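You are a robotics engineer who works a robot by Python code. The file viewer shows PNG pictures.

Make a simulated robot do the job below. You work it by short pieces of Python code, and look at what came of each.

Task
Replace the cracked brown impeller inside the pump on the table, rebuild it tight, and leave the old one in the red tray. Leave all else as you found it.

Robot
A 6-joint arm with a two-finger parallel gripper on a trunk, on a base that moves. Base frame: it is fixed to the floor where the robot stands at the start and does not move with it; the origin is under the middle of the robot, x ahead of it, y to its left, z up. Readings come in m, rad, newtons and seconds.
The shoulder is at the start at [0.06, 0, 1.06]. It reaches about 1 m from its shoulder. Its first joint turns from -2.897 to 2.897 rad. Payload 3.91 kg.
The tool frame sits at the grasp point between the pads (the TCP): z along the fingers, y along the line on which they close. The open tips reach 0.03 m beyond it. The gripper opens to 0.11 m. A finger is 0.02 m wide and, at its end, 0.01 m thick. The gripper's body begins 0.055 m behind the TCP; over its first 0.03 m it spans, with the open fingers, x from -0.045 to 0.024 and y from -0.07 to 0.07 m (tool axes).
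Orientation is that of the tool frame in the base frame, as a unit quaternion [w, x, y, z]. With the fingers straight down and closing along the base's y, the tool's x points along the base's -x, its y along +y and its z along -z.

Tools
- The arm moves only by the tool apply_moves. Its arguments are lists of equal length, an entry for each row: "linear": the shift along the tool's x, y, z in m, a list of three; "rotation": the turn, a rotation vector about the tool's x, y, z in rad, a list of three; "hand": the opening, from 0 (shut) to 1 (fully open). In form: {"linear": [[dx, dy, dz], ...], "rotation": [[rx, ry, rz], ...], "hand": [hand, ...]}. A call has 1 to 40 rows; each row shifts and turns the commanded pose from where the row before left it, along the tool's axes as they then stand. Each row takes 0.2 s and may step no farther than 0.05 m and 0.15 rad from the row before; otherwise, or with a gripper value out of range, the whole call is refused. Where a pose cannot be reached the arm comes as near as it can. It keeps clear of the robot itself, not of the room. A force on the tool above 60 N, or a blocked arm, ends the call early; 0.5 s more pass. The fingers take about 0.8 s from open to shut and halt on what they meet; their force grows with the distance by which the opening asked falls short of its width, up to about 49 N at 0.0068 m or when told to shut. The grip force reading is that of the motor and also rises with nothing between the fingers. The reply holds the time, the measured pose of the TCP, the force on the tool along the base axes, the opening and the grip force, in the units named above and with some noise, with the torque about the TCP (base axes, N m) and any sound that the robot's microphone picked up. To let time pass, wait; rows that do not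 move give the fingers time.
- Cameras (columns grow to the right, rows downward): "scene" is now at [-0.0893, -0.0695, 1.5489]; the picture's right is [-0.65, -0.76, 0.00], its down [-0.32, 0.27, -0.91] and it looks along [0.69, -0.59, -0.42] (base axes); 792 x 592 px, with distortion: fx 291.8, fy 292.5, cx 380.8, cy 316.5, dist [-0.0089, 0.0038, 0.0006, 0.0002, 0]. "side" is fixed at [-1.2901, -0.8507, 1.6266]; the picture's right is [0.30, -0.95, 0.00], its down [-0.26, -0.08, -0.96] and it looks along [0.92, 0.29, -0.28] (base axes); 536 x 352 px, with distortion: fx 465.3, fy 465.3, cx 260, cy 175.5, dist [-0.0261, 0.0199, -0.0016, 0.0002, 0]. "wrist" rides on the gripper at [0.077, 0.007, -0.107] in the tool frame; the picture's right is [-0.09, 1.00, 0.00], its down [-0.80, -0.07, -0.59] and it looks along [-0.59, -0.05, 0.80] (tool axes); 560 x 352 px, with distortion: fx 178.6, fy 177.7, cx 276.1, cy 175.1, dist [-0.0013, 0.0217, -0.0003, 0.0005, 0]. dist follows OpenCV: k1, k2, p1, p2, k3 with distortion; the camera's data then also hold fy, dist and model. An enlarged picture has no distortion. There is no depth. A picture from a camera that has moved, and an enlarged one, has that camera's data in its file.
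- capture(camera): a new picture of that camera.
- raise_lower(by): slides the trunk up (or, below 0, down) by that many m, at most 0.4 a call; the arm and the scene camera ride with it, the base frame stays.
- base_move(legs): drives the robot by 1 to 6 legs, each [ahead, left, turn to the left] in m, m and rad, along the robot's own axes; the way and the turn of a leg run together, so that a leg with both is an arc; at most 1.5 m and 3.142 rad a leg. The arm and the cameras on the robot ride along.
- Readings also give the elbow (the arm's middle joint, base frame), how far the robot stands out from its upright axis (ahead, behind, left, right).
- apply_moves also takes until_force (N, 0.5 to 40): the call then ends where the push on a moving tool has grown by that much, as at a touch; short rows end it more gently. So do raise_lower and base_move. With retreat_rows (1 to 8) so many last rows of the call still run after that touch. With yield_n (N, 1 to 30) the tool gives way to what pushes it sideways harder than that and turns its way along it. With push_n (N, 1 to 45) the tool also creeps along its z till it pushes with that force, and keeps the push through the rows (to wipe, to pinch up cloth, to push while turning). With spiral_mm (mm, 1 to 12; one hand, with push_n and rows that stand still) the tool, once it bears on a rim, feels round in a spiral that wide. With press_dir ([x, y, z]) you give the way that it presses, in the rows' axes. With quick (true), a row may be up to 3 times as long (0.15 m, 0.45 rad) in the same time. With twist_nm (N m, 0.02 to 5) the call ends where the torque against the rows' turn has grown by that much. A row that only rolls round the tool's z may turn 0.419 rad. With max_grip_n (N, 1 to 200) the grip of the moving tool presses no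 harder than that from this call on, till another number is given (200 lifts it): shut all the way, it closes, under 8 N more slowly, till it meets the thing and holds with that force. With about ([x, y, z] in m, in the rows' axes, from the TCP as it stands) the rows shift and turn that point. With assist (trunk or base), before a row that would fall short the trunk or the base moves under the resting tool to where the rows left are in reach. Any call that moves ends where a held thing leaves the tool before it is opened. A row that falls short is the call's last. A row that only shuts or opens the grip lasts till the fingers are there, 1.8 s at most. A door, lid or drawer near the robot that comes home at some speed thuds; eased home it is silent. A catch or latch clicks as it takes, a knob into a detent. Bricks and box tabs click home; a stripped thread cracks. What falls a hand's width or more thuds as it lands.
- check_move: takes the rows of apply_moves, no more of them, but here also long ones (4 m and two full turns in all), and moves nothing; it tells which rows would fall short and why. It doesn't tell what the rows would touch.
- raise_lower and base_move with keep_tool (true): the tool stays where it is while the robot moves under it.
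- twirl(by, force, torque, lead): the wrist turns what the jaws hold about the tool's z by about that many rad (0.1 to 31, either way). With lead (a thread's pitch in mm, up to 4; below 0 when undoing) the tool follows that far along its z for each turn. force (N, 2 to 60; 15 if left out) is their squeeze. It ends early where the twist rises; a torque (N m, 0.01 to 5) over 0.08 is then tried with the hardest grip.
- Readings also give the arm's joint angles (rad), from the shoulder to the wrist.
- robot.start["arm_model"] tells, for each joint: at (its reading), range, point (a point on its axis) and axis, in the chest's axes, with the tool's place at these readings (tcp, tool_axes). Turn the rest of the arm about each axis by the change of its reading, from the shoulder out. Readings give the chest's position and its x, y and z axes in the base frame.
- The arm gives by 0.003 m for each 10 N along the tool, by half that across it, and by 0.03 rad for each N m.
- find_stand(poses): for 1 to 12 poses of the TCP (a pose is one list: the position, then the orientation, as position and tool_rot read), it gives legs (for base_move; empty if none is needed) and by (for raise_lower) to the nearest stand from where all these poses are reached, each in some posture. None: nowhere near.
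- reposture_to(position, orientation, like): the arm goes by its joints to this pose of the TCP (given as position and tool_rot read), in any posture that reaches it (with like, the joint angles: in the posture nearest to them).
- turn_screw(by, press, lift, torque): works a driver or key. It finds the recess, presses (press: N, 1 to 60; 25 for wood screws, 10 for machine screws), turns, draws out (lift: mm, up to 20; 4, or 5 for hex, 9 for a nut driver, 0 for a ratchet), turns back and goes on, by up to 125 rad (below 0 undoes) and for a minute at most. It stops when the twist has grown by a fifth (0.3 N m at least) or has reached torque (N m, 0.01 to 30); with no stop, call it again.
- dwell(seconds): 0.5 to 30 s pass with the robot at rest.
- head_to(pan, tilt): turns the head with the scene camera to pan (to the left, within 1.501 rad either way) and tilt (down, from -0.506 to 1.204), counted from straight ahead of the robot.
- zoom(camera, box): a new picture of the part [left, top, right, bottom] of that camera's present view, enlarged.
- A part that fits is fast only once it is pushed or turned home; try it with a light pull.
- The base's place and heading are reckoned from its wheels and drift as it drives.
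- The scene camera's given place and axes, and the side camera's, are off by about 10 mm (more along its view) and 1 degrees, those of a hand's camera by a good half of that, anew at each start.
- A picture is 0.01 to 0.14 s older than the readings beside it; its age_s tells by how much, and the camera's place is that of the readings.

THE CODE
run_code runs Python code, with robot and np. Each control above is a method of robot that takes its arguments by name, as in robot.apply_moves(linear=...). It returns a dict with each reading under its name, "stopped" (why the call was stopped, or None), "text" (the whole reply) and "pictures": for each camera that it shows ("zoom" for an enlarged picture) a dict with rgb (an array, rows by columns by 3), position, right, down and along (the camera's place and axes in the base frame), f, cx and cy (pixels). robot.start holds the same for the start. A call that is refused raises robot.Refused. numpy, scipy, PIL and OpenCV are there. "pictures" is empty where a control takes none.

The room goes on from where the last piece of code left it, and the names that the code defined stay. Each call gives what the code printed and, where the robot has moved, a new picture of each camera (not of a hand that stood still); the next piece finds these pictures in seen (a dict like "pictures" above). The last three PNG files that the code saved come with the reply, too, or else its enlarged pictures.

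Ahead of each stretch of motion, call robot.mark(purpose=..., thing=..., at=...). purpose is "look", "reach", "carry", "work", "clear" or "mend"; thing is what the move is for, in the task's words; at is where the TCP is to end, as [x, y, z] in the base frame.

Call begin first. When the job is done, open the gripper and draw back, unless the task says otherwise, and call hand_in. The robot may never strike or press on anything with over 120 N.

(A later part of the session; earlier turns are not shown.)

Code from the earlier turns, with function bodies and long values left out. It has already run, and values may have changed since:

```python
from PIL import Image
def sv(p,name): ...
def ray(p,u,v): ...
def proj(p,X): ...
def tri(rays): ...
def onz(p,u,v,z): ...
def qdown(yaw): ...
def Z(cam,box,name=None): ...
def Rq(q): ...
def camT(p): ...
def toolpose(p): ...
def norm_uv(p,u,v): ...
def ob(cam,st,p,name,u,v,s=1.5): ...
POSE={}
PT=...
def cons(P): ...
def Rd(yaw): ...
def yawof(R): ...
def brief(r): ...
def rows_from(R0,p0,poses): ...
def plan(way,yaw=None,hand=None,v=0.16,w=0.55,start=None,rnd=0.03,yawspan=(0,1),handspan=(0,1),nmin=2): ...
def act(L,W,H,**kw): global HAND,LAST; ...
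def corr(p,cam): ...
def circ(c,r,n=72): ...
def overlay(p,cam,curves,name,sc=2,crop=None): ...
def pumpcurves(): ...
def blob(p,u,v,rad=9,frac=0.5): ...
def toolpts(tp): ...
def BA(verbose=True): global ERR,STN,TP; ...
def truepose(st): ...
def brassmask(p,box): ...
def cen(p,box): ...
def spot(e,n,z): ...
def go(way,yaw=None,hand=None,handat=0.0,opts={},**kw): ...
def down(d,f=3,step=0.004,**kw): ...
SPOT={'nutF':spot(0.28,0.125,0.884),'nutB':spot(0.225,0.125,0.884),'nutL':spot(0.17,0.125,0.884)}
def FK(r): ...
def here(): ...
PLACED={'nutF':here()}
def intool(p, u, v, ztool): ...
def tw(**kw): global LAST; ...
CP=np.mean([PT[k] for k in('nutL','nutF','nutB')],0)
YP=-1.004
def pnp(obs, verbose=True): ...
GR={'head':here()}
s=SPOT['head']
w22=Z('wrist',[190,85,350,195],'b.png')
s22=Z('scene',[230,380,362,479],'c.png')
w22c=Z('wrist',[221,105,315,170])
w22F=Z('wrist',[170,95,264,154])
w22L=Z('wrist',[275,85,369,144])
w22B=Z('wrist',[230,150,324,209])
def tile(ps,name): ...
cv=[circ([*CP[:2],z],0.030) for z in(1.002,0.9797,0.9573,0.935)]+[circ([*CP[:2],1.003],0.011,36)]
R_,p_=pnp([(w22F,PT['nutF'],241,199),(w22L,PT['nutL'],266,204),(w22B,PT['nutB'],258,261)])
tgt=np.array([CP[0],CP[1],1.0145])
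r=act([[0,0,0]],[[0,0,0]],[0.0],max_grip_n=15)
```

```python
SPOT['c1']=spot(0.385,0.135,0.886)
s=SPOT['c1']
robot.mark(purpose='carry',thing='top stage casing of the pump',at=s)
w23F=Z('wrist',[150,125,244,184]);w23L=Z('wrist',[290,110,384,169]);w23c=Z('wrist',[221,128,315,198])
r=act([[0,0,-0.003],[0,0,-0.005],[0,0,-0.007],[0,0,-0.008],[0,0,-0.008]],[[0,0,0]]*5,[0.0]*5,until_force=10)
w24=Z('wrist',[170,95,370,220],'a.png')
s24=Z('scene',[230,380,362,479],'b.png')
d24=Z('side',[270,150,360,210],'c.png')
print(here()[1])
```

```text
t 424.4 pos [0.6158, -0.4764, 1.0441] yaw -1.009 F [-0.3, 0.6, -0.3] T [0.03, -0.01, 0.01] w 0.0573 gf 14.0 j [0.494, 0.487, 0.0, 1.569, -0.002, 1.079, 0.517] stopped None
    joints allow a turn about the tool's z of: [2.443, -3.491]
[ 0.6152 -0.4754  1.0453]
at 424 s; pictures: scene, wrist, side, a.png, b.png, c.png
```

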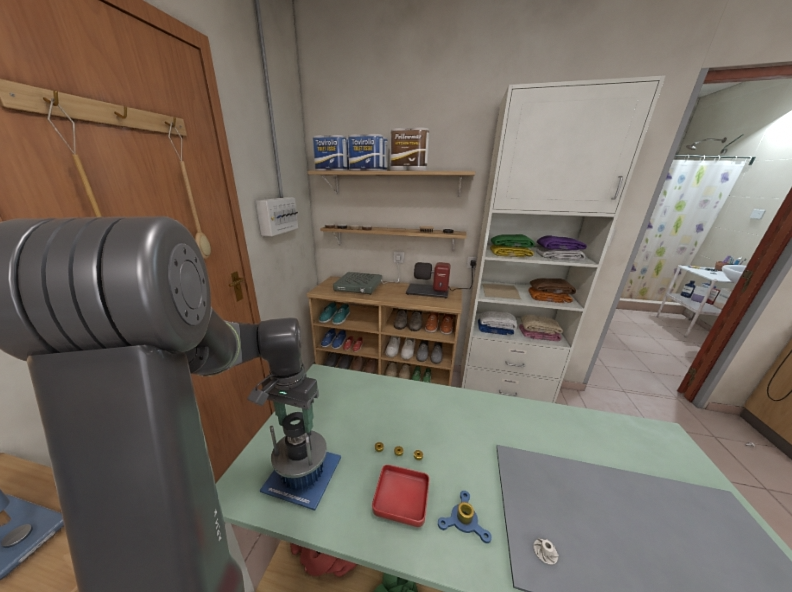

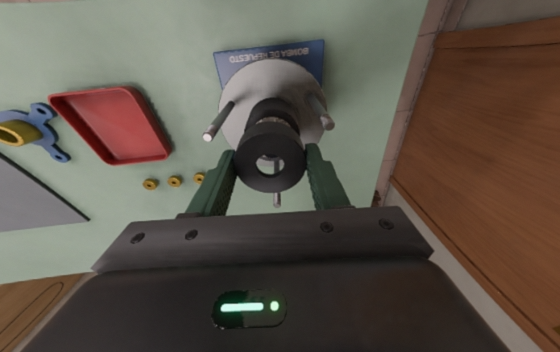

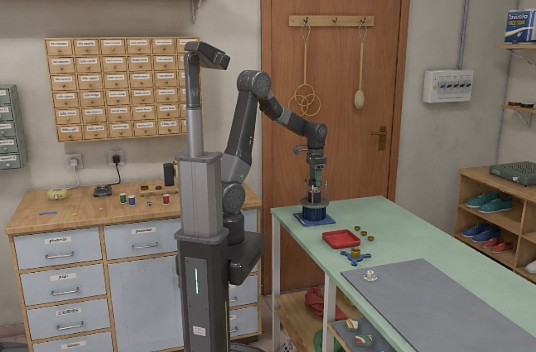

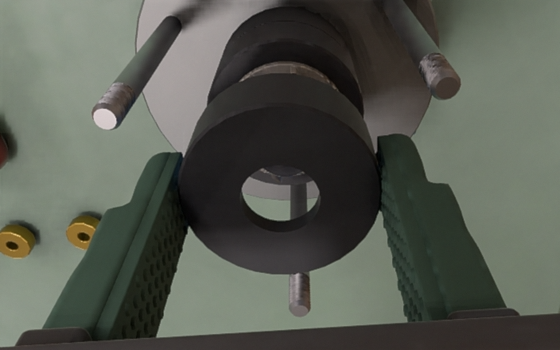

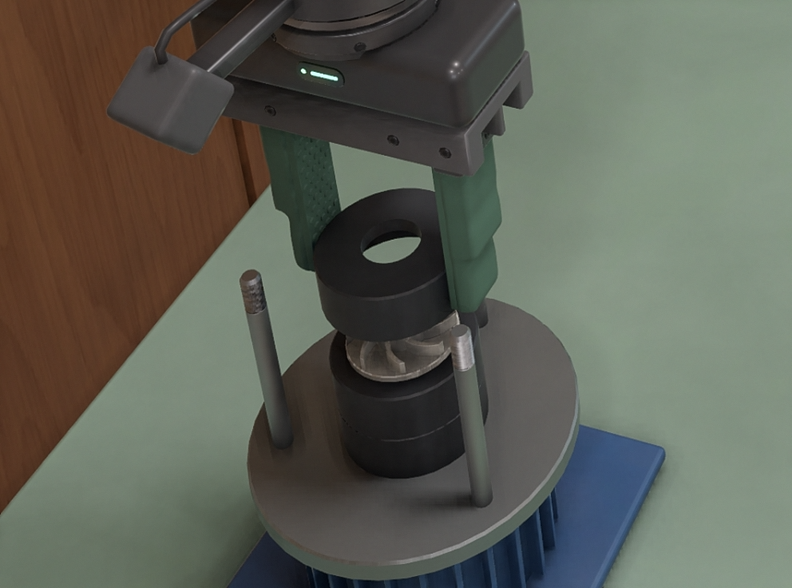

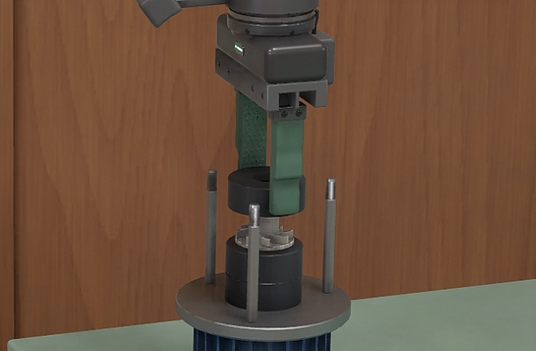

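```python
R_,p_=here()
r=go([[p_[0],p_[1],1.11],[s[0]+0.05,s[1]+0.06,1.05],[s[0],s[1],0.97],[s[0],s[1],0.896]],yaw=YP,v=0.15,rnd=0.03)
r=down(0.021,f=3,step=0.003)
assert r['stopped'] and 'force' in r['stopped']
PLACED['c1']=here(); print(PLACED['c1'][1])
w25=Z('wrist',[170,95,370,220])
robot.mark(purpose='clear',thing='top stage casing of the pump',at=[*s[:2],0.96])
r=act([[0,0,0]],[[0,0,0]],[0.074/0.11])
R_,p_=PLACED['c1']
robot.mark(purpose='reach',thing='top impeller of the pump',at=[CP[0],CP[1],1.022])
r=go([[p_[0],p_[1],0.97],[CP[0]-0.09,CP[1]-0.11,1.10],[CP[0],CP[1],1.10],[CP[0],CP[1],1.062]],yaw=YP,hand=0.04/0.11,handat=0.25,v=0.16,rnd=0.03)
print(here()[1])
w26=Z('wrist',[190,85,350,200],'a.png')
s26=Z('scene',[230,380,362,479],'b.png')
w26c=Z('wrist',[221,108,315,167]); w26F=Z('wrist',[170,95,264,154]);w26L=Z('wrist',[275,85,369,144]);w26B=Z('wrist',[230,150,324,209])
tile([w26c,w26B,w26F,w26L],'c.png')
```

```text
t 429.5 pos [0.3752, -0.8033, 0.897] yaw -0.999 F [-0.3, 0.5, -0.6] T [0.02, 0.03, 0.0] w 0.0573 gf 14.4 j [1.253, 0.986, 0.0, 1.152, -0.005, 1.005, -0.248] stopped None
    joints allow a turn about the tool's z of: [3.142, -2.618]
t 431.3 pos [0.375, -0.8036, 0.8839] yaw -1.002 F [0.6, -0.6, -0.9] T [-0.01, -0.01, 0.02] w 0.0573 gf 14.9 j [1.251, 1.007, 0.0, 1.152, -0.005, 0.984, -0.248] stopped stopped in row 6: the force on the tool changed by as much as was asked; the commanded pose now lies on the row's line, as far along as the tool got
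    joints allow a turn about the tool's z of: [3.142, -2.618]
    stopped in row 6: the force on the tool changed by as much as was asked; the commanded pose now lies on the row's line, as far along as the tool got
[ 0.3744 -0.8027  0.8841]
t 431.8 pos [0.3732, -0.8047, 0.8842] yaw -1.002 F [-0.4, 0.3, 0.6] T [-0.02, -0.01, 0.01] w 0.0746 gf 0.1 j [1.253, 1.007, 0.0, 1.15, -0.003, 0.986, -0.25] stopped None
    mean force: [0.32, 0.17, -0.52]
    joints allow a turn about the tool's z of: [3.142, -2.618]
t 436.9 pos [0.6172, -0.4758, 1.0623] yaw -1.006 F [-0.7, -0.6, 1.0] T [-0.05, -0.01, 0.01] w 0.0414 gf 0.1 j [0.489, 0.469, 0.0, 1.539, -0.002, 1.131, 0.517] stopped None
    joints allow a turn about the tool's z of: [2.443, -3.491]
[ 0.6175 -0.4755  1.0629]
at 437 s; pictures: scene, wrist, side, a.png, b.png, c.png
```

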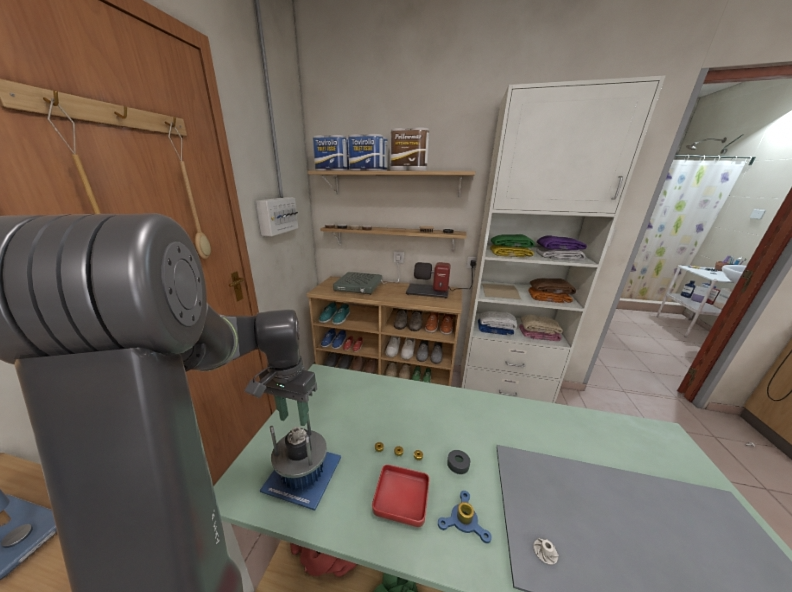

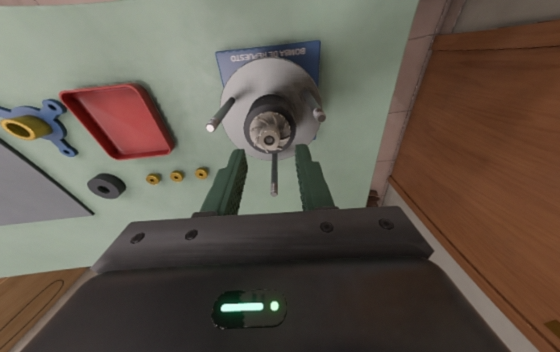

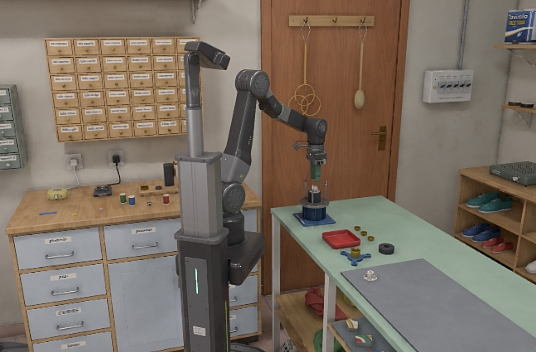

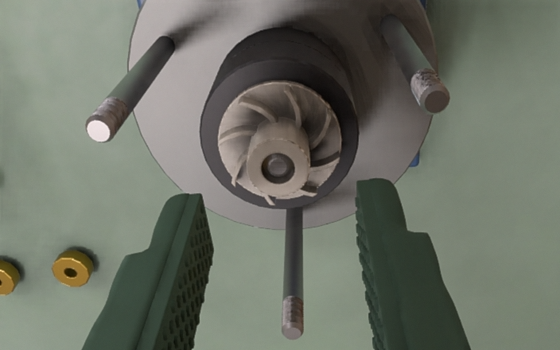

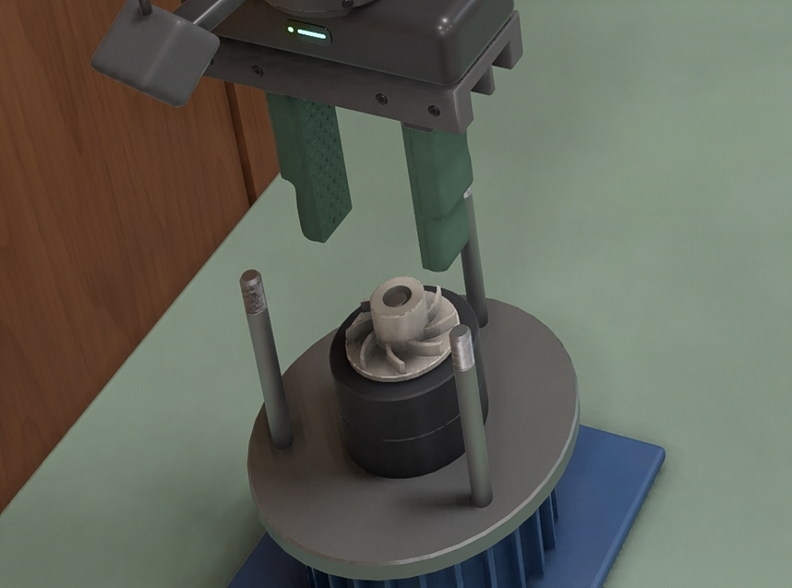

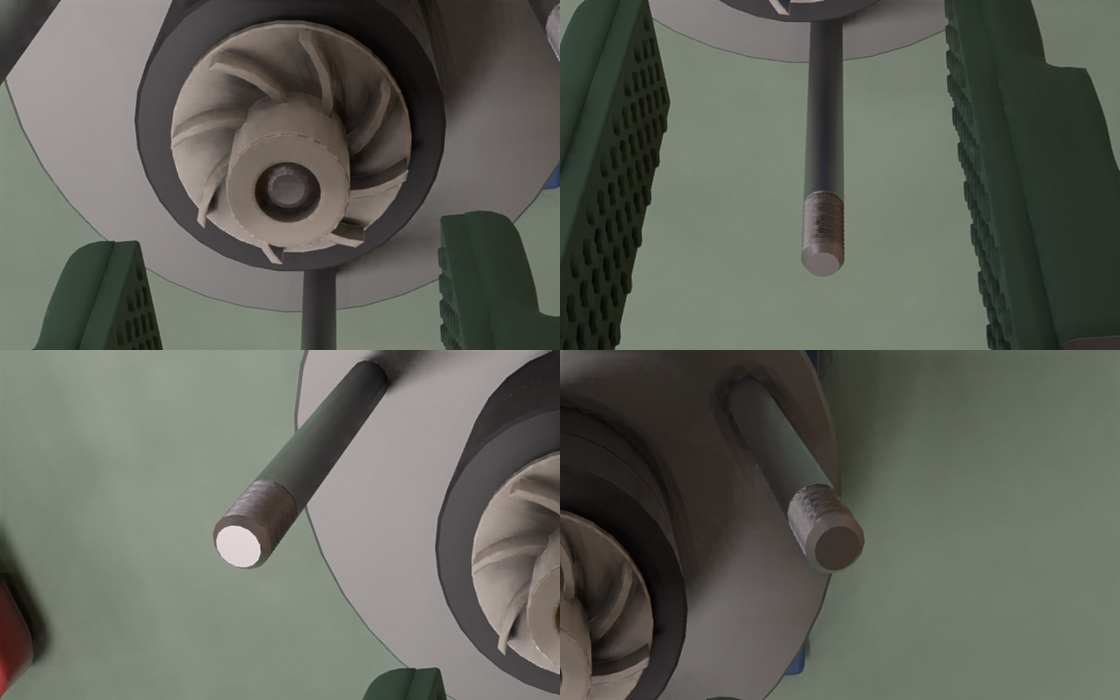

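```python
R_,p_=pnp([(w26F,PT['nutF'],238,196),(w26L,PT['nutL'],279,198),(w26B,PT['nutB'],263,265)])
print(p_,(R_*Rd(YP).inv()).as_rotvec())
POSE[26]=toolpose(w26c)
ob('wrist',26,w26F,'nutF',238,196,1.2);ob('wrist',26,w26L,'nutL',279,198,1.2);ob('wrist',26,w26B,'nutB',263,265,1.2)
for k,uv in {'sc3':(258,70),'sc2':(382,99),'sc1':(434,110)}.items(): ob('scene',26,s26,k,*blob(s26,*uv,rad=9),1)
print('hub',R_.apply(intool(w26c,287,192,p_[2]-1.003))+p_)
cv=[circ([*CP[:2],z],0.0225) for z in(0.981,0.983,0.989)]+[circ([*CP[:2],1.003],0.011,36)]
overlay(s26,'scene',cv,'b.png',crop=(320,260,490,410),sc=6)
```

```text
pnp corr [ 0.0007  0.0001  0.      0.0006  0.0018 -0.0011] res [-0.1044 -0.0424  0.0911  0.1455  0.2532 -0.4481]
[ 0.6181 -0.4737  1.0618] [-0.0007  0.0011 -0.0009]
hub [ 0.6155 -0.4735  1.003 ]
at 437 s; pictures: b.png
```

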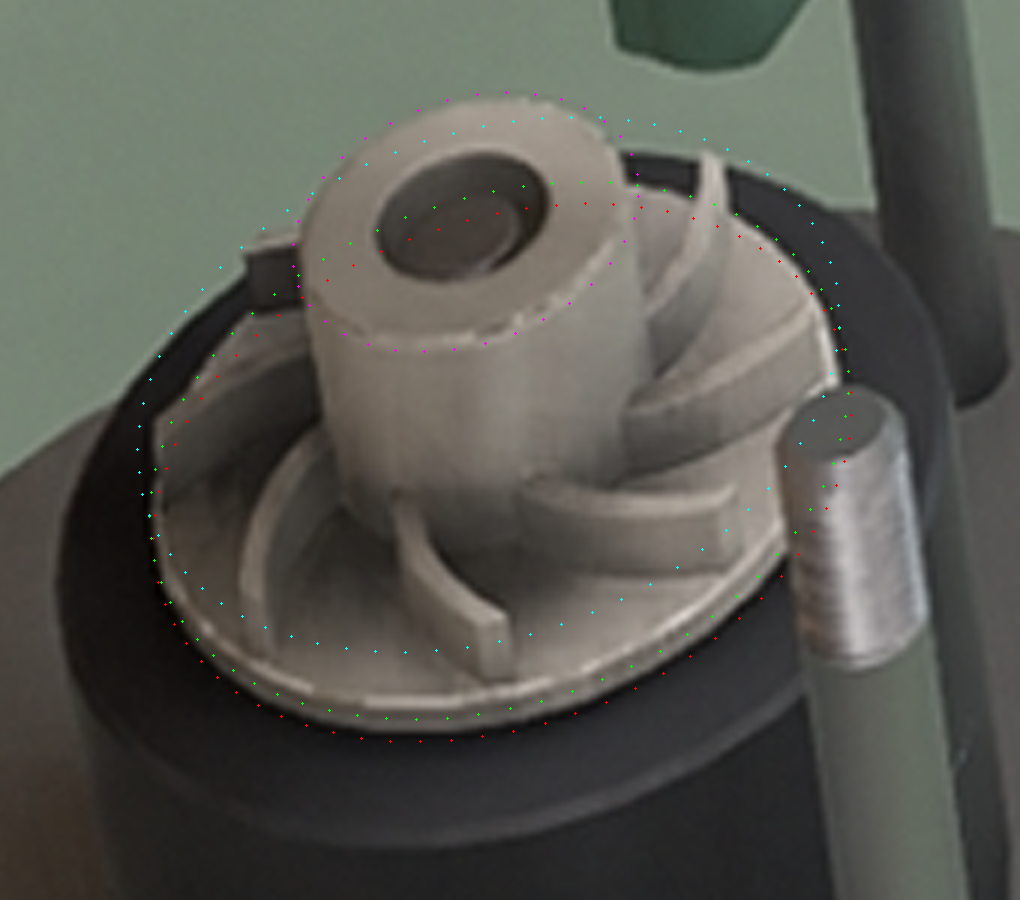

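```python
tgt=np.array([CP[0]-0.0003,CP[1]+0.0004,1.0222])
r=go([[tgt[0],tgt[1],1.045],tgt],yaw=YP,start=(R_,p_),v=0.06)
r=act([[0,0,0]],[[0,0,0]],[0.0],max_grip_n=12)
GR['i1']=here(); print(GR['i1'][1])
w27=Z('wrist',[170,95,370,220],'a.png')
w27c=Z('wrist',[222,132,316,191]);w27F=Z('wrist',[150,120,244,179]);w27L=Z('wrist',[290,105,384,164])
s27=Z('scene',[230,380,362,479])
SPOT['i1']=spot(0.275,0.205,0.891)
s=SPOT['i1']
robot.mark(purpose='carry',thing='top impeller of the pump',at=s)
r=act([[0,0,-0.003],[0,0,-0.005],[0,0,-0.006],[0,0,-0.007],[0,0,-0.007]],[[0,0,0]]*5,[0.0]*5,until_force=8)
w28=Z('wrist',[170,95,370,220]); w28c=Z('wrist',[222,132,316,191])
s28=Z('scene',[230,380,362,479],'b.png')
d28=Z('side',[270,150,360,210],'c.png')
print(here()[1])
```

```text
t 438.7 pos [0.6164, -0.4744, 1.0234] yaw -1.006 F [-0.6, -0.1, 0.7] T [-0.01, 0.03, 0.0] w 0.0414 gf 0.1 j [0.489, 0.524, 0.0, 1.59, -0.002, 1.03, 0.517] stopped None
    joints allow a turn about the tool's z of: [2.443, -3.491]
t 440.8 pos [0.6156, -0.476, 1.0217] yaw -1.006 F [-0.4, -0.3, -1.0] T [-0.01, -0.01, 0.02] w 0.0205 gf 8.2 j [0.49, 0.522, 0.0, 1.593, -0.002, 1.028, 0.515] stopped None
    mean force: [-0.04, -0.06, 0.16]
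    joints allow a turn about the tool's z of: [2.443, -3.491]
[ 0.6156 -0.4751  1.0218]
t 442.4 pos [0.6157, -0.4745, 1.0507] yaw -1.006 F [0.3, -0.5, -0.7] T [-0.01, 0.0, 0.0] w 0.0205 gf 7.9 j [0.49, 0.482, 0.0, 1.559, 0.0, 1.103, 0.515] stopped None
    joints allow a turn about the tool's z of: [2.443, -3.491]
[ 0.6155 -0.4744  1.0508]
at 442 s; pictures: scene, wrist, side, a.png, b.png, c.png
```

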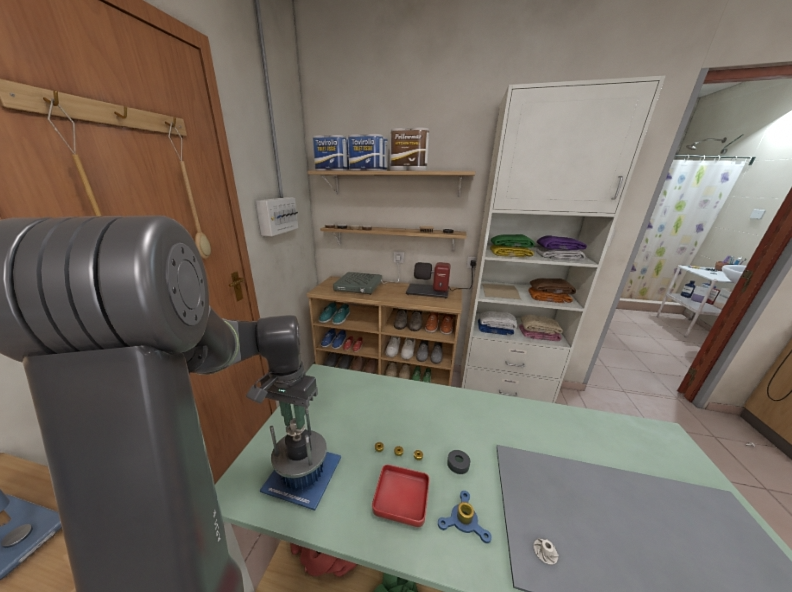

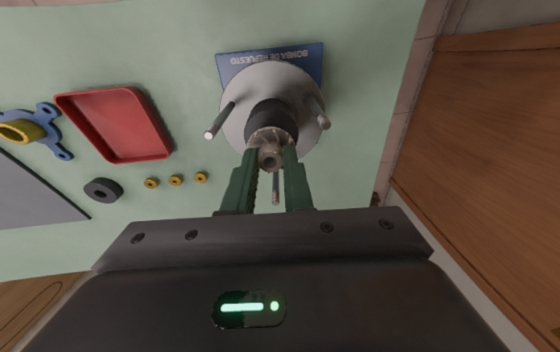

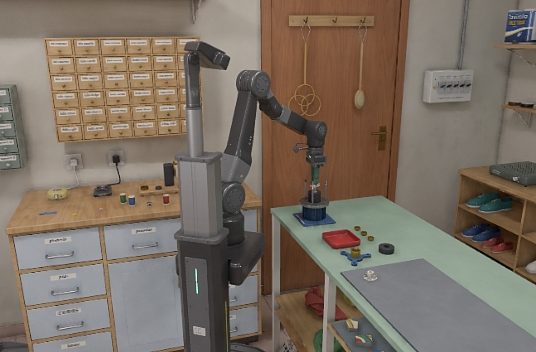

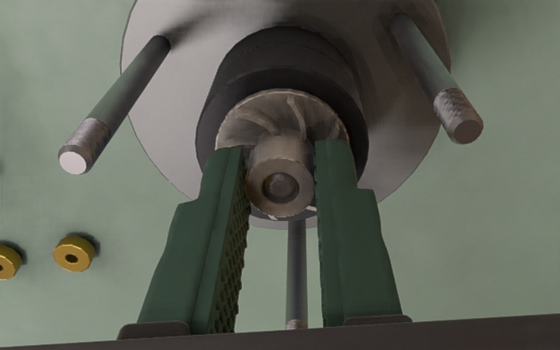

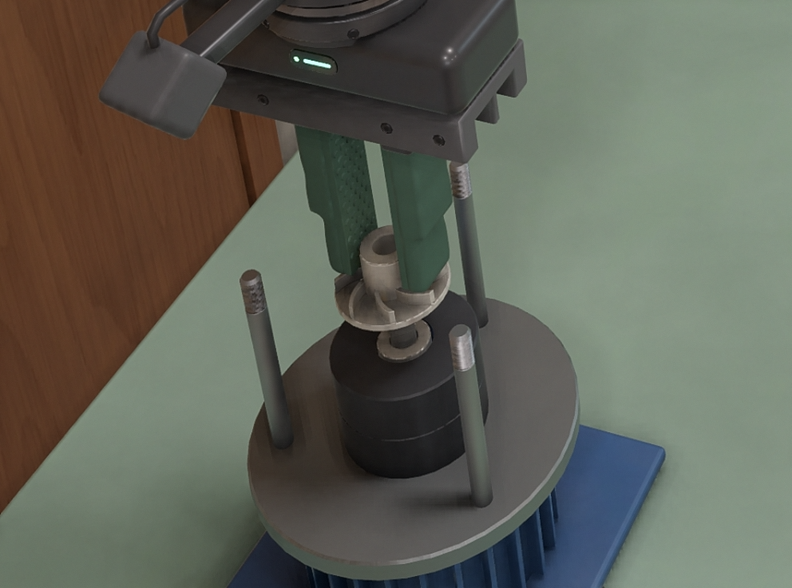

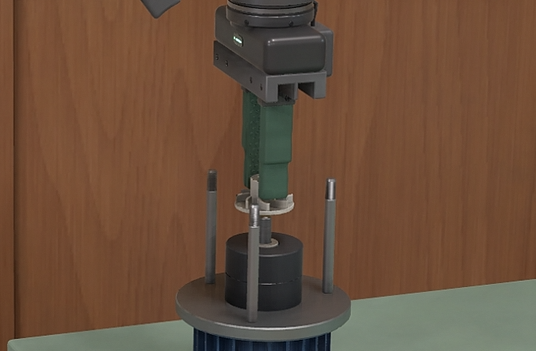

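```python
R_,p_=here()
r=go([[p_[0],p_[1],1.115],[s[0]+0.02,s[1]+0.07,1.06],[s[0],s[1],0.97],[s[0],s[1],0.900]],yaw=YP,v=0.15,rnd=0.03)
r=down(0.018,f=2.5,step=0.003)
assert r['stopped'] and 'force' in r['stopped']
PLACED['i1']=here(); print(PLACED['i1'][1])
w29=Z('wrist',[222,132,316,191])
robot.mark(purpose='clear',thing='top impeller of the pump',at=[*s[:2],0.96])
r=act([[0,0,0]],[[0,0,0]],[0.04/0.11])
R_,p_=PLACED['i1']
robot.mark(purpose='reach',thing='middle stage casing of the pump',at=[CP[0],CP[1],0.9925])
r=go([[p_[0],p_[1],0.97],[CP[0]-0.05,CP[1]-0.13,1.10],[CP[0],CP[1],1.10],[CP[0],CP[1],1.062]],yaw=YP,hand=0.076/0.11,handat=0.25,v=0.16,rnd=0.03)
print(here()[1])
def look(n):
    d={}
    d['s']=Z('scene',[230,380,362,479],'b.png')
    d['c']=Z('wrist',[221,100,315,159]); d['F']=Z('wrist',[170,95,264,154]);d['L']=Z('wrist',[275,85,369,144]);d['B']=Z('wrist',[230,150,324,209])
    tile([d['c'],d['B'],d['F'],d['L']],'c.png'); VIEW[n]=d; return d
VIEW={}
v=look(30)
```

```text
t 447.3 pos [0.5063, -0.7992, 0.8999] yaw -1.006 F [0.7, -0.9, -0.3] T [0.0, 0.0, 0.02] w 0.0205 gf 8.3 j [1.059, 1.051, 0.0, 1.002, 0.003, 1.086, -0.056] stopped None
    joints allow a turn about the tool's z of: [2.967, -2.967]
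t 448.6 pos [0.5069, -0.7987, 0.8914] yaw -1.006 F [-0.3, -0.5, -0.1] T [-0.01, -0.01, 0.0] w 0.0205 gf 8.7 j [1.059, 1.063, 0.0, 1.004, 0.003, 1.072, -0.056] stopped stopped in row 4: the force on the tool changed by as much as was asked; the commanded pose now lies on the row's line, as far along as the tool got
    joints allow a turn about the tool's z of: [2.967, -2.967]
    stopped in row 4: the force on the tool changed by as much as was asked; the commanded pose now lies on the row's line, as far along as the tool got
[ 0.5061 -0.7985  0.8914]
t 449.4 pos [0.5068, -0.7987, 0.8915] yaw -1.006 F [-0.6, 0.2, 0.4] T [0.04, -0.03, 0.0] w 0.0403 gf 0.0 j [1.059, 1.063, 0.0, 1.002, 0.003, 1.073, -0.056] stopped None
    mean force: [0.07, 0.37, 0.04]
    joints allow a turn about the tool's z of: [2.967, -2.967]
t 453.6 pos [0.6181, -0.474, 1.0612] yaw -1.003 F [0.7, -0.3, 0.2] T [0.0, -0.03, 0.0] w 0.0764 gf 0.1 j [0.487, 0.468, 0.0, 1.55, -0.003, 1.122, 0.518] stopped None
    joints allow a turn about the tool's z of: [2.443, -3.491]
[ 0.6171 -0.4735  1.0608]
at 454 s; pictures: scene, wrist, side, b.png, c.png
```

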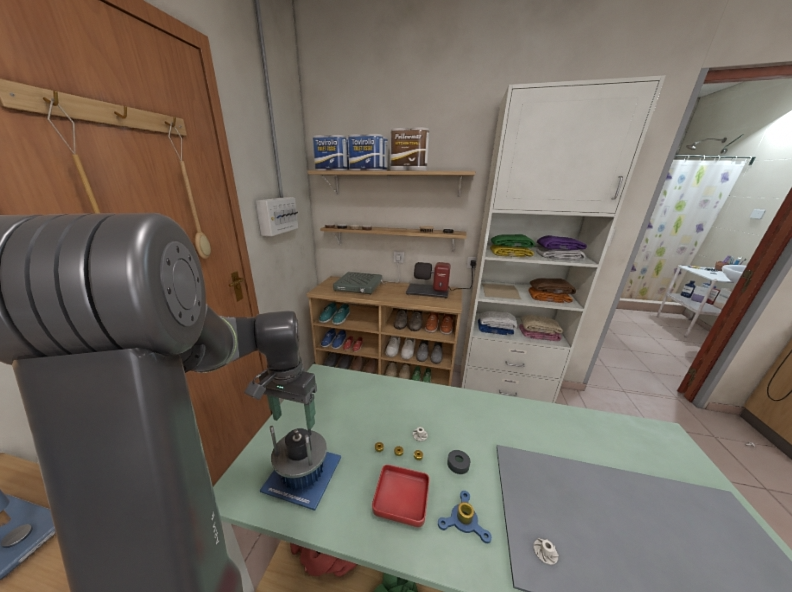

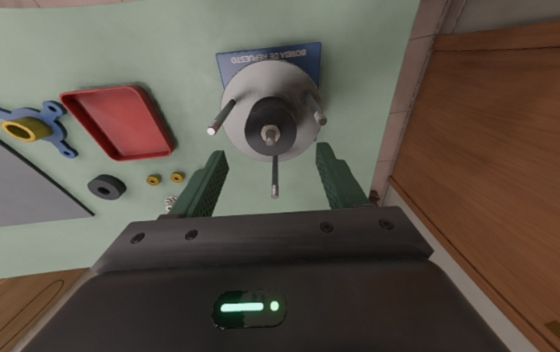

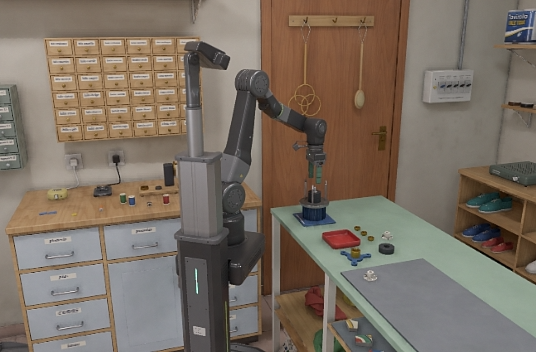

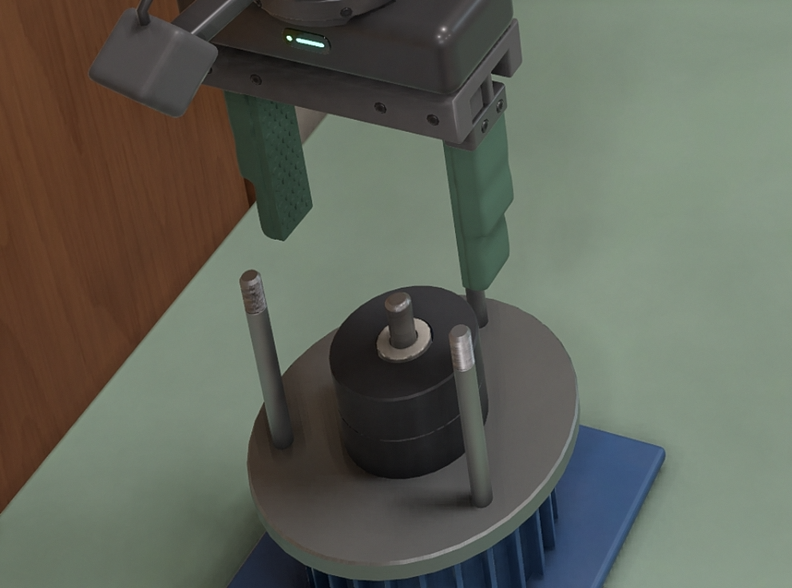

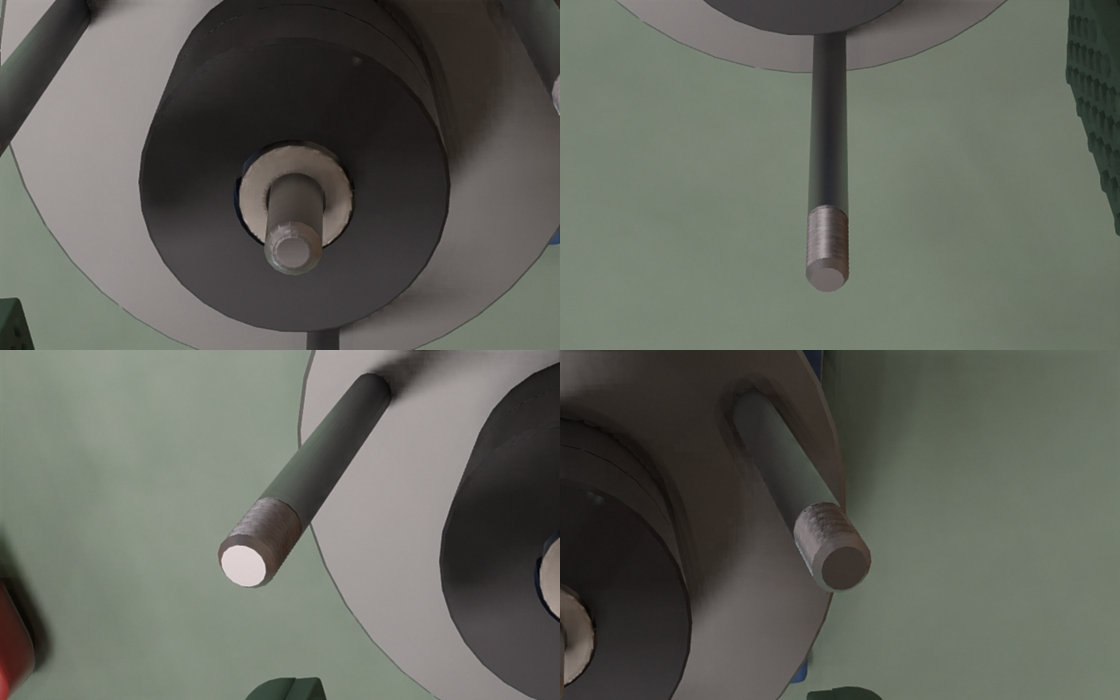

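```python
def studs(n,F,L,B):
    v=VIEW[n]
    R_,p_=pnp([(v['F'],PT['nutF'],*F),(v['L'],PT['nutL'],*L),(v['B'],PT['nutB'],*B)])
    print(p_,(R_*Rd(YP).inv()).as_rotvec()); return R_,p_
R_,p_=studs(30,(243,215),(285,216),(267,279))
print('shaft',R_.apply(intool(v['c'],292,252,p_[2]-1.001))+p_)
PT['shaft']=[CP[0],CP[1],1.001]; POSE[30]=toolpose(v['c'])
ob('wrist',30,v['F'],'nutF',243,215,1.2);ob('wrist',30,v['L'],'nutL',285,216,1.2);ob('wrist',30,v['B'],'nutB',267,279,1.2);ob('wrist',30,v['c'],'shaft',292,252,1.2);ob('scene',30,v['s'],'shaft',397.5,299,1.2)
for k,uv in {'sc3':(256,79),'sc2':(380,107),'sc1':(433,119)}.items(): ob('scene',30,v['s'],k,*blob(v['s'],*uv,rad=9),1)
tgt=np.array([CP[0]-0.0003,CP[1]+0.0004,0.9928])
r=go([[tgt[0],tgt[1],1.04],tgt],yaw=YP,start=(R_,p_),v=0.07)
r=act([[0,0,0]],[[0,0,0]],[0.0],max_grip_n=15)
GR['c2']=here(); print(GR['c2'][1])
w31=Z('wrist',[160,95,380,235],'a.png')
s31=Z('scene',[230,380,362,479])
SPOT['c2']=spot(0.165,0.215,0.885)
s=SPOT['c2']
robot.mark(purpose='carry',thing='middle stage casing of the pump',at=s)
r=act([[0,0,-d] for d in(0.003,0.005,0.007,0.009,0.010,0.010,0.008)],[[0,0,0]]*7,[0.0]*7,until_force=10)
w32=Z('wrist',[170,95,370,220])
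s32=Z('scene',[230,380,362,479],'b.png')
d32=Z('side',[270,150,360,210],'c.png')
print(here()[1])
```

```text
pnp corr [ 0.001  -0.0002 -0.0015 -0.0006  0.0012 -0.0007] res [-0.408  -0.7402  0.1041  0.8878  0.4057 -0.4992]
[ 0.6165 -0.4723  1.0601] [-0.0024  0.0003 -0.0011]
shaft [ 0.6158 -0.4739  1.001 ]
t 455.3 pos [0.6144, -0.4769, 0.9933] yaw -1.003 F [-0.3, 0.1, -0.5] T [-0.04, -0.02, -0.03] w 0.0764 gf 0.1 j [0.492, 0.569, 0.0, 1.623, -0.002, 0.948, 0.515] stopped None
    joints allow a turn about the tool's z of: [2.443, -3.491]
t 457.3 pos [0.6157, -0.4762, 0.9945] yaw -1.003 F [0.8, -0.4, 1.1] T [-0.05, -0.07, 0.01] w 0.0574 gf 14.7 j [0.492, 0.567, 0.0, 1.623, -0.002, 0.948, 0.513] stopped None
    mean force: [-0.22, -0.23, 0.32]
    joints allow a turn about the tool's z of: [2.443, -3.491]
[ 0.6156 -0.4755  0.9941]
t 459.8 pos [0.6157, -0.4754, 1.0458] yaw -1.003 F [0.2, -0.4, -0.7] T [-0.02, 0.01, 0.02] w 0.0574 gf 14.7 j [0.492, 0.489, 0.0, 1.567, -0.002, 1.084, 0.513] stopped None
    joints allow a turn about the tool's z of: [2.443, -3.491]
[ 0.6149 -0.4753  1.0455]
at 460 s; pictures: scene, wrist, side, a.png, b.png, c.png
```

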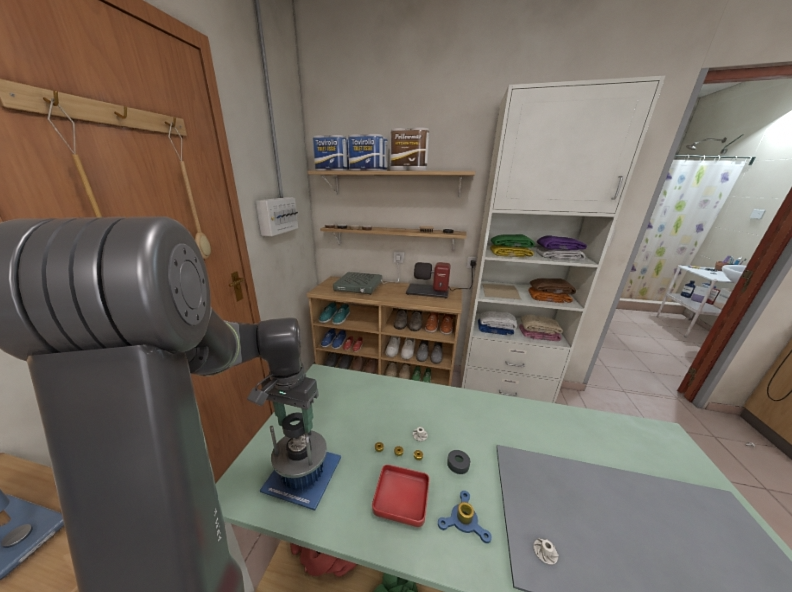

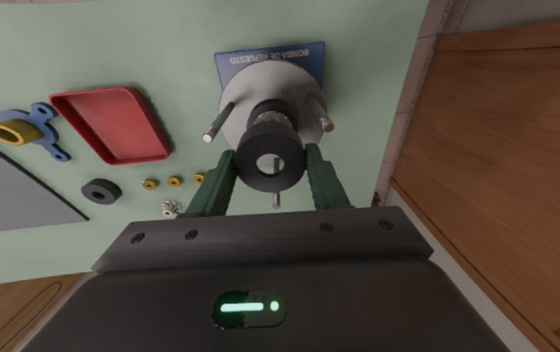

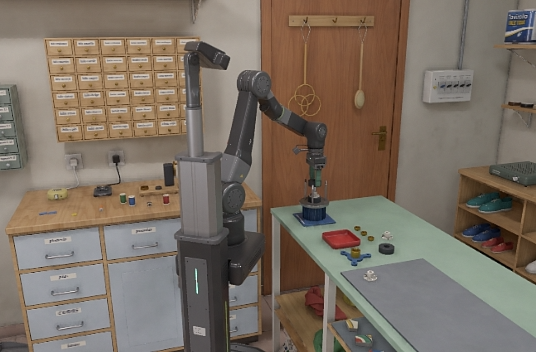

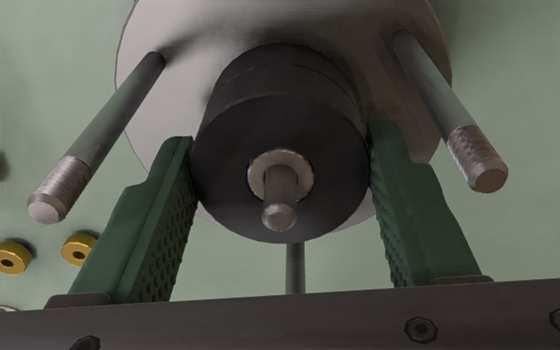

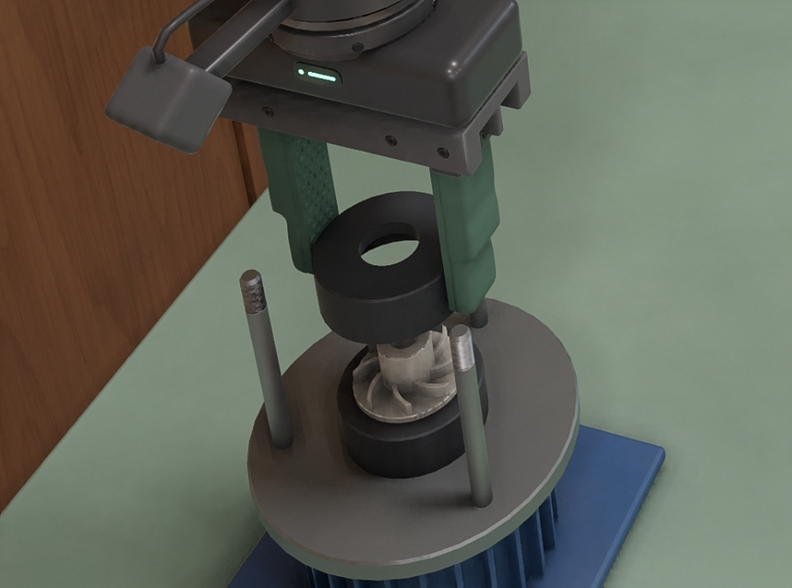

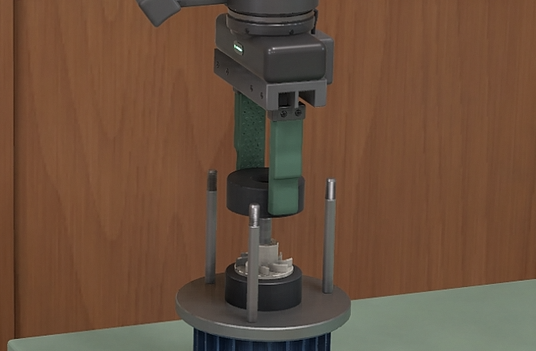

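```python
R_,p_=here()
r=go([[p_[0],p_[1],1.11],[s[0],s[1]+0.06,1.08],[s[0],s[1],0.98],[s[0],s[1],0.895]],yaw=YP,v=0.15,rnd=0.03)
r=down(0.018,f=3,step=0.003)
assert r['stopped'] and 'force' in r['stopped']
PLACED['c2']=here(); print(PLACED['c2'][1])
w33=Z('wrist',[170,95,370,220])
robot.mark(purpose='clear',thing='middle stage casing of the pump',at=[*s[:2],0.96])
r=act([[0,0,0]],[[0,0,0]],[0.074/0.11])
R_,p_=PLACED['c2']
robot.mark(purpose='reach',thing='middle impeller of the pump',at=[CP[0],CP[1],1.0])
r=go([[p_[0],p_[1],0.98],[CP[0]-0.01,CP[1]-0.17,1.10],[CP[0],CP[1],1.10],[CP[0],CP[1],1.062]],yaw=YP,hand=0.04/0.11,handat=0.25,v=0.16,rnd=0.03)
print(here()[1])
v=look(34)
```

```text
t 464.2 pos [0.604, -0.7454, 0.8933] yaw -1.003 F [-0.5, -1.0, -0.3] T [-0.01, 0.0, -0.05] w 0.0574 gf 14.5 j [0.887, 1.056, 0.0, 1.009, -0.002, 1.077, 0.119] stopped None
    joints allow a turn about the tool's z of: [2.793, -3.142]
t 465.7 pos [0.6028, -0.7456, 0.8847] yaw -1.003 F [0.7, 0.0, 0.0] T [-0.04, -0.04, 0.02] w 0.0574 gf 15.0 j [0.888, 1.07, 0.0, 1.009, 0.0, 1.063, 0.117] stopped stopped in row 5: the force on the tool changed by as much as was asked; the commanded pose now lies on the row's line, as far along as the tool got
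    joints allow a turn about the tool's z of: [2.793, -3.142]
    stopped in row 5: the force on the tool changed by as much as was asked; the commanded pose now lies on the row's line, as far along as the tool got
[ 0.6024 -0.7444  0.8847]
t 466.4 pos [0.6024, -0.7443, 0.8854] yaw -1.003 F [0.6, -0.7, 0.0] T [-0.01, -0.03, 0.0] w 0.0746 gf 0.0 j [0.887, 1.068, 0.0, 1.011, -0.002, 1.063, 0.119] stopped None
    mean force: [-0.23, -0.16, 0.23]
    joints allow a turn about the tool's z of: [2.793, -3.142]
t 470.9 pos [0.6166, -0.4735, 1.062] yaw -1.003 F [-0.2, -0.1, 0.9] T [-0.02, 0.01, 0.0] w 0.0447 gf 0.1 j [0.487, 0.466, 0.0, 1.55, -0.003, 1.121, 0.52] stopped None
    joints allow a turn about the tool's z of: [2.443, -3.491]
[ 0.6163 -0.4725  1.0616]
at 471 s; pictures: scene, wrist, side, b.png, c.png
```

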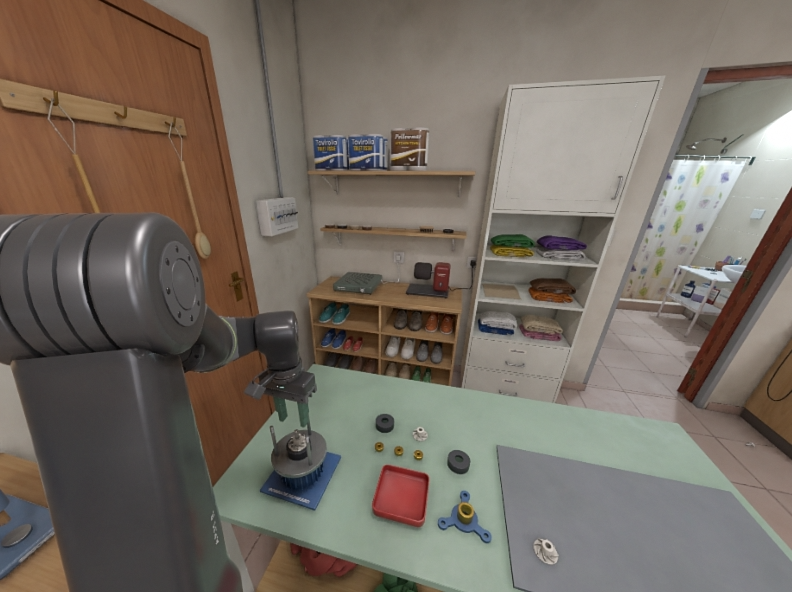

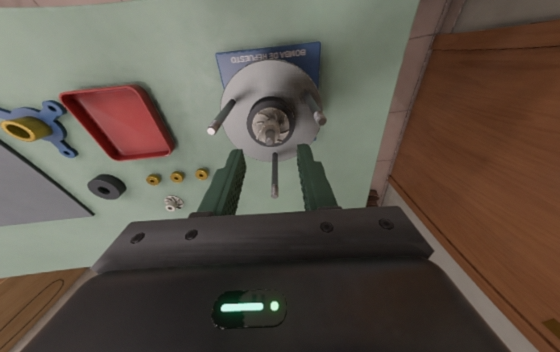

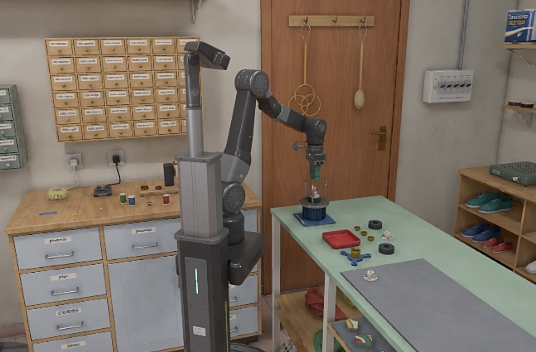

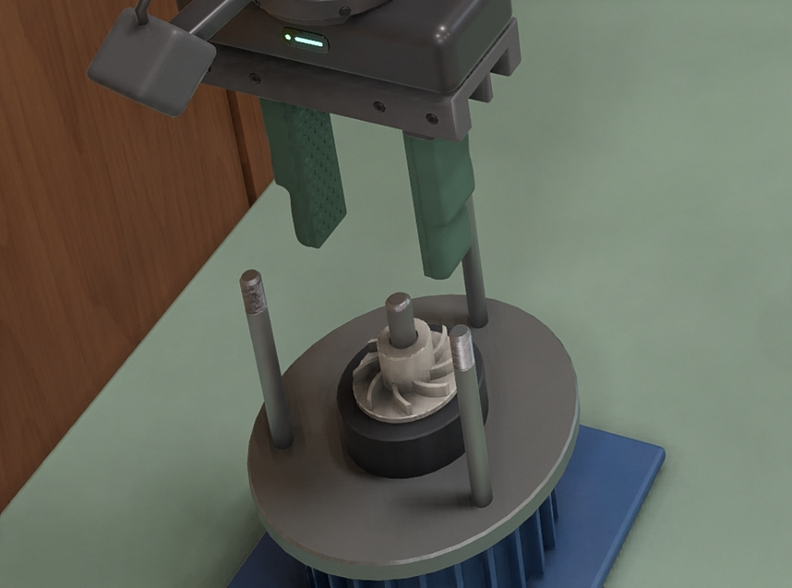

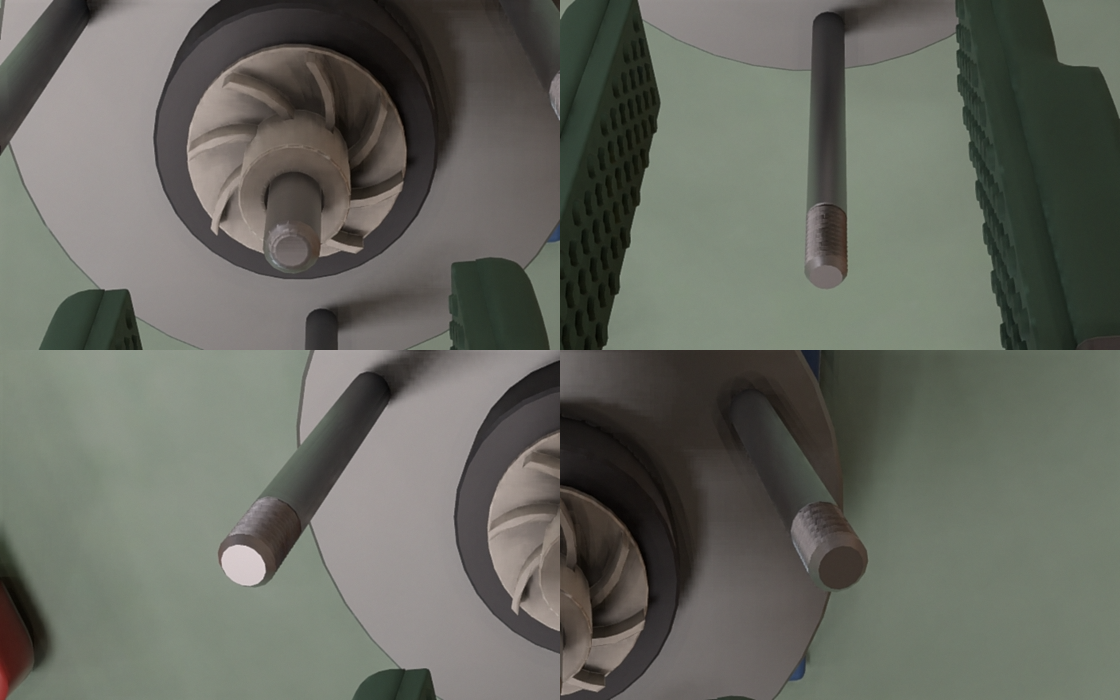

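```python
R_,p_=studs(34,(243,215),(282,215),(266,276))
tgt=np.array([CP[0]-0.0003,CP[1]+0.0004,0.9998])
r=go([[tgt[0],tgt[1],1.04],tgt],yaw=YP,start=(R_,p_),v=0.07)
r=act([[0,0,0]],[[0,0,0]],[0.0],max_grip_n=12)
GR['i2']=here(); print(GR['i2'][1])
w35=Z('wrist',[160,95,380,235],'a.png')
s35=Z('scene',[230,380,362,479])
SPOT['i2']=spot(0.38,0.225,0.891)
s=SPOT['i2']
robot.mark(purpose='carry',thing='middle impeller of the pump',at=s)
r=act([[0,0,-d] for d in(0.003,0.005,0.007,0.009,0.010,0.009,0.007)],[[0,0,0]]*7,[0.0]*7,until_force=8)
w36=Z('wrist',[170,95,370,220]); w36c=Z('wrist',[222,132,316,191])
s36=Z('scene',[230,380,362,479],'b.png')
d36=Z('side',[270,150,360,210],'c.png')
print(here()[1])
```

```text
pnp corr [ 0.0009 -0.0006 -0.0019  0.0002  0.0005 -0.0007] res [-0.3038 -0.9172  0.0161  1.1101  0.4463 -0.4201]
[ 0.6165 -0.472   1.0609] [-0.0042 -0.0034 -0.0016]
t 472.8 pos [0.6152, -0.4752, 1.0005] yaw -1.003 F [0.5, 0.3, -0.9] T [0.0, -0.01, 0.01] w 0.0413 gf 0.1 j [0.49, 0.557, 0.0, 1.614, -0.002, 0.97, 0.515] stopped None
    joints allow a turn about the tool's z of: [2.443, -3.491]
t 474.9 pos [0.6153, -0.4754, 1.0003] yaw -1.003 F [0.1, 0.4, 0.9] T [0.01, -0.02, 0.0] w 0.0204 gf 7.4 j [0.49, 0.559, 0.0, 1.614, -0.002, 0.97, 0.515] stopped None
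    mean force: [0.07, -0.13, 0.1]
    joints allow a turn about the tool's z of: [2.443, -3.491]
[ 0.6152 -0.4746  1.0009]
t 477.4 pos [0.615, -0.4754, 1.0492] yaw -1.003 F [0.0, -0.3, 0.1] T [0.01, 0.0, 0.0] w 0.0204 gf 7.6 j [0.49, 0.482, 0.0, 1.562, -0.002, 1.1, 0.513] stopped None
    joints allow a turn about the tool's z of: [2.443, -3.491]
[ 0.6148 -0.4748  1.0493]
at 477 s; pictures: scene, wrist, side, a.png, b.png, c.png
```

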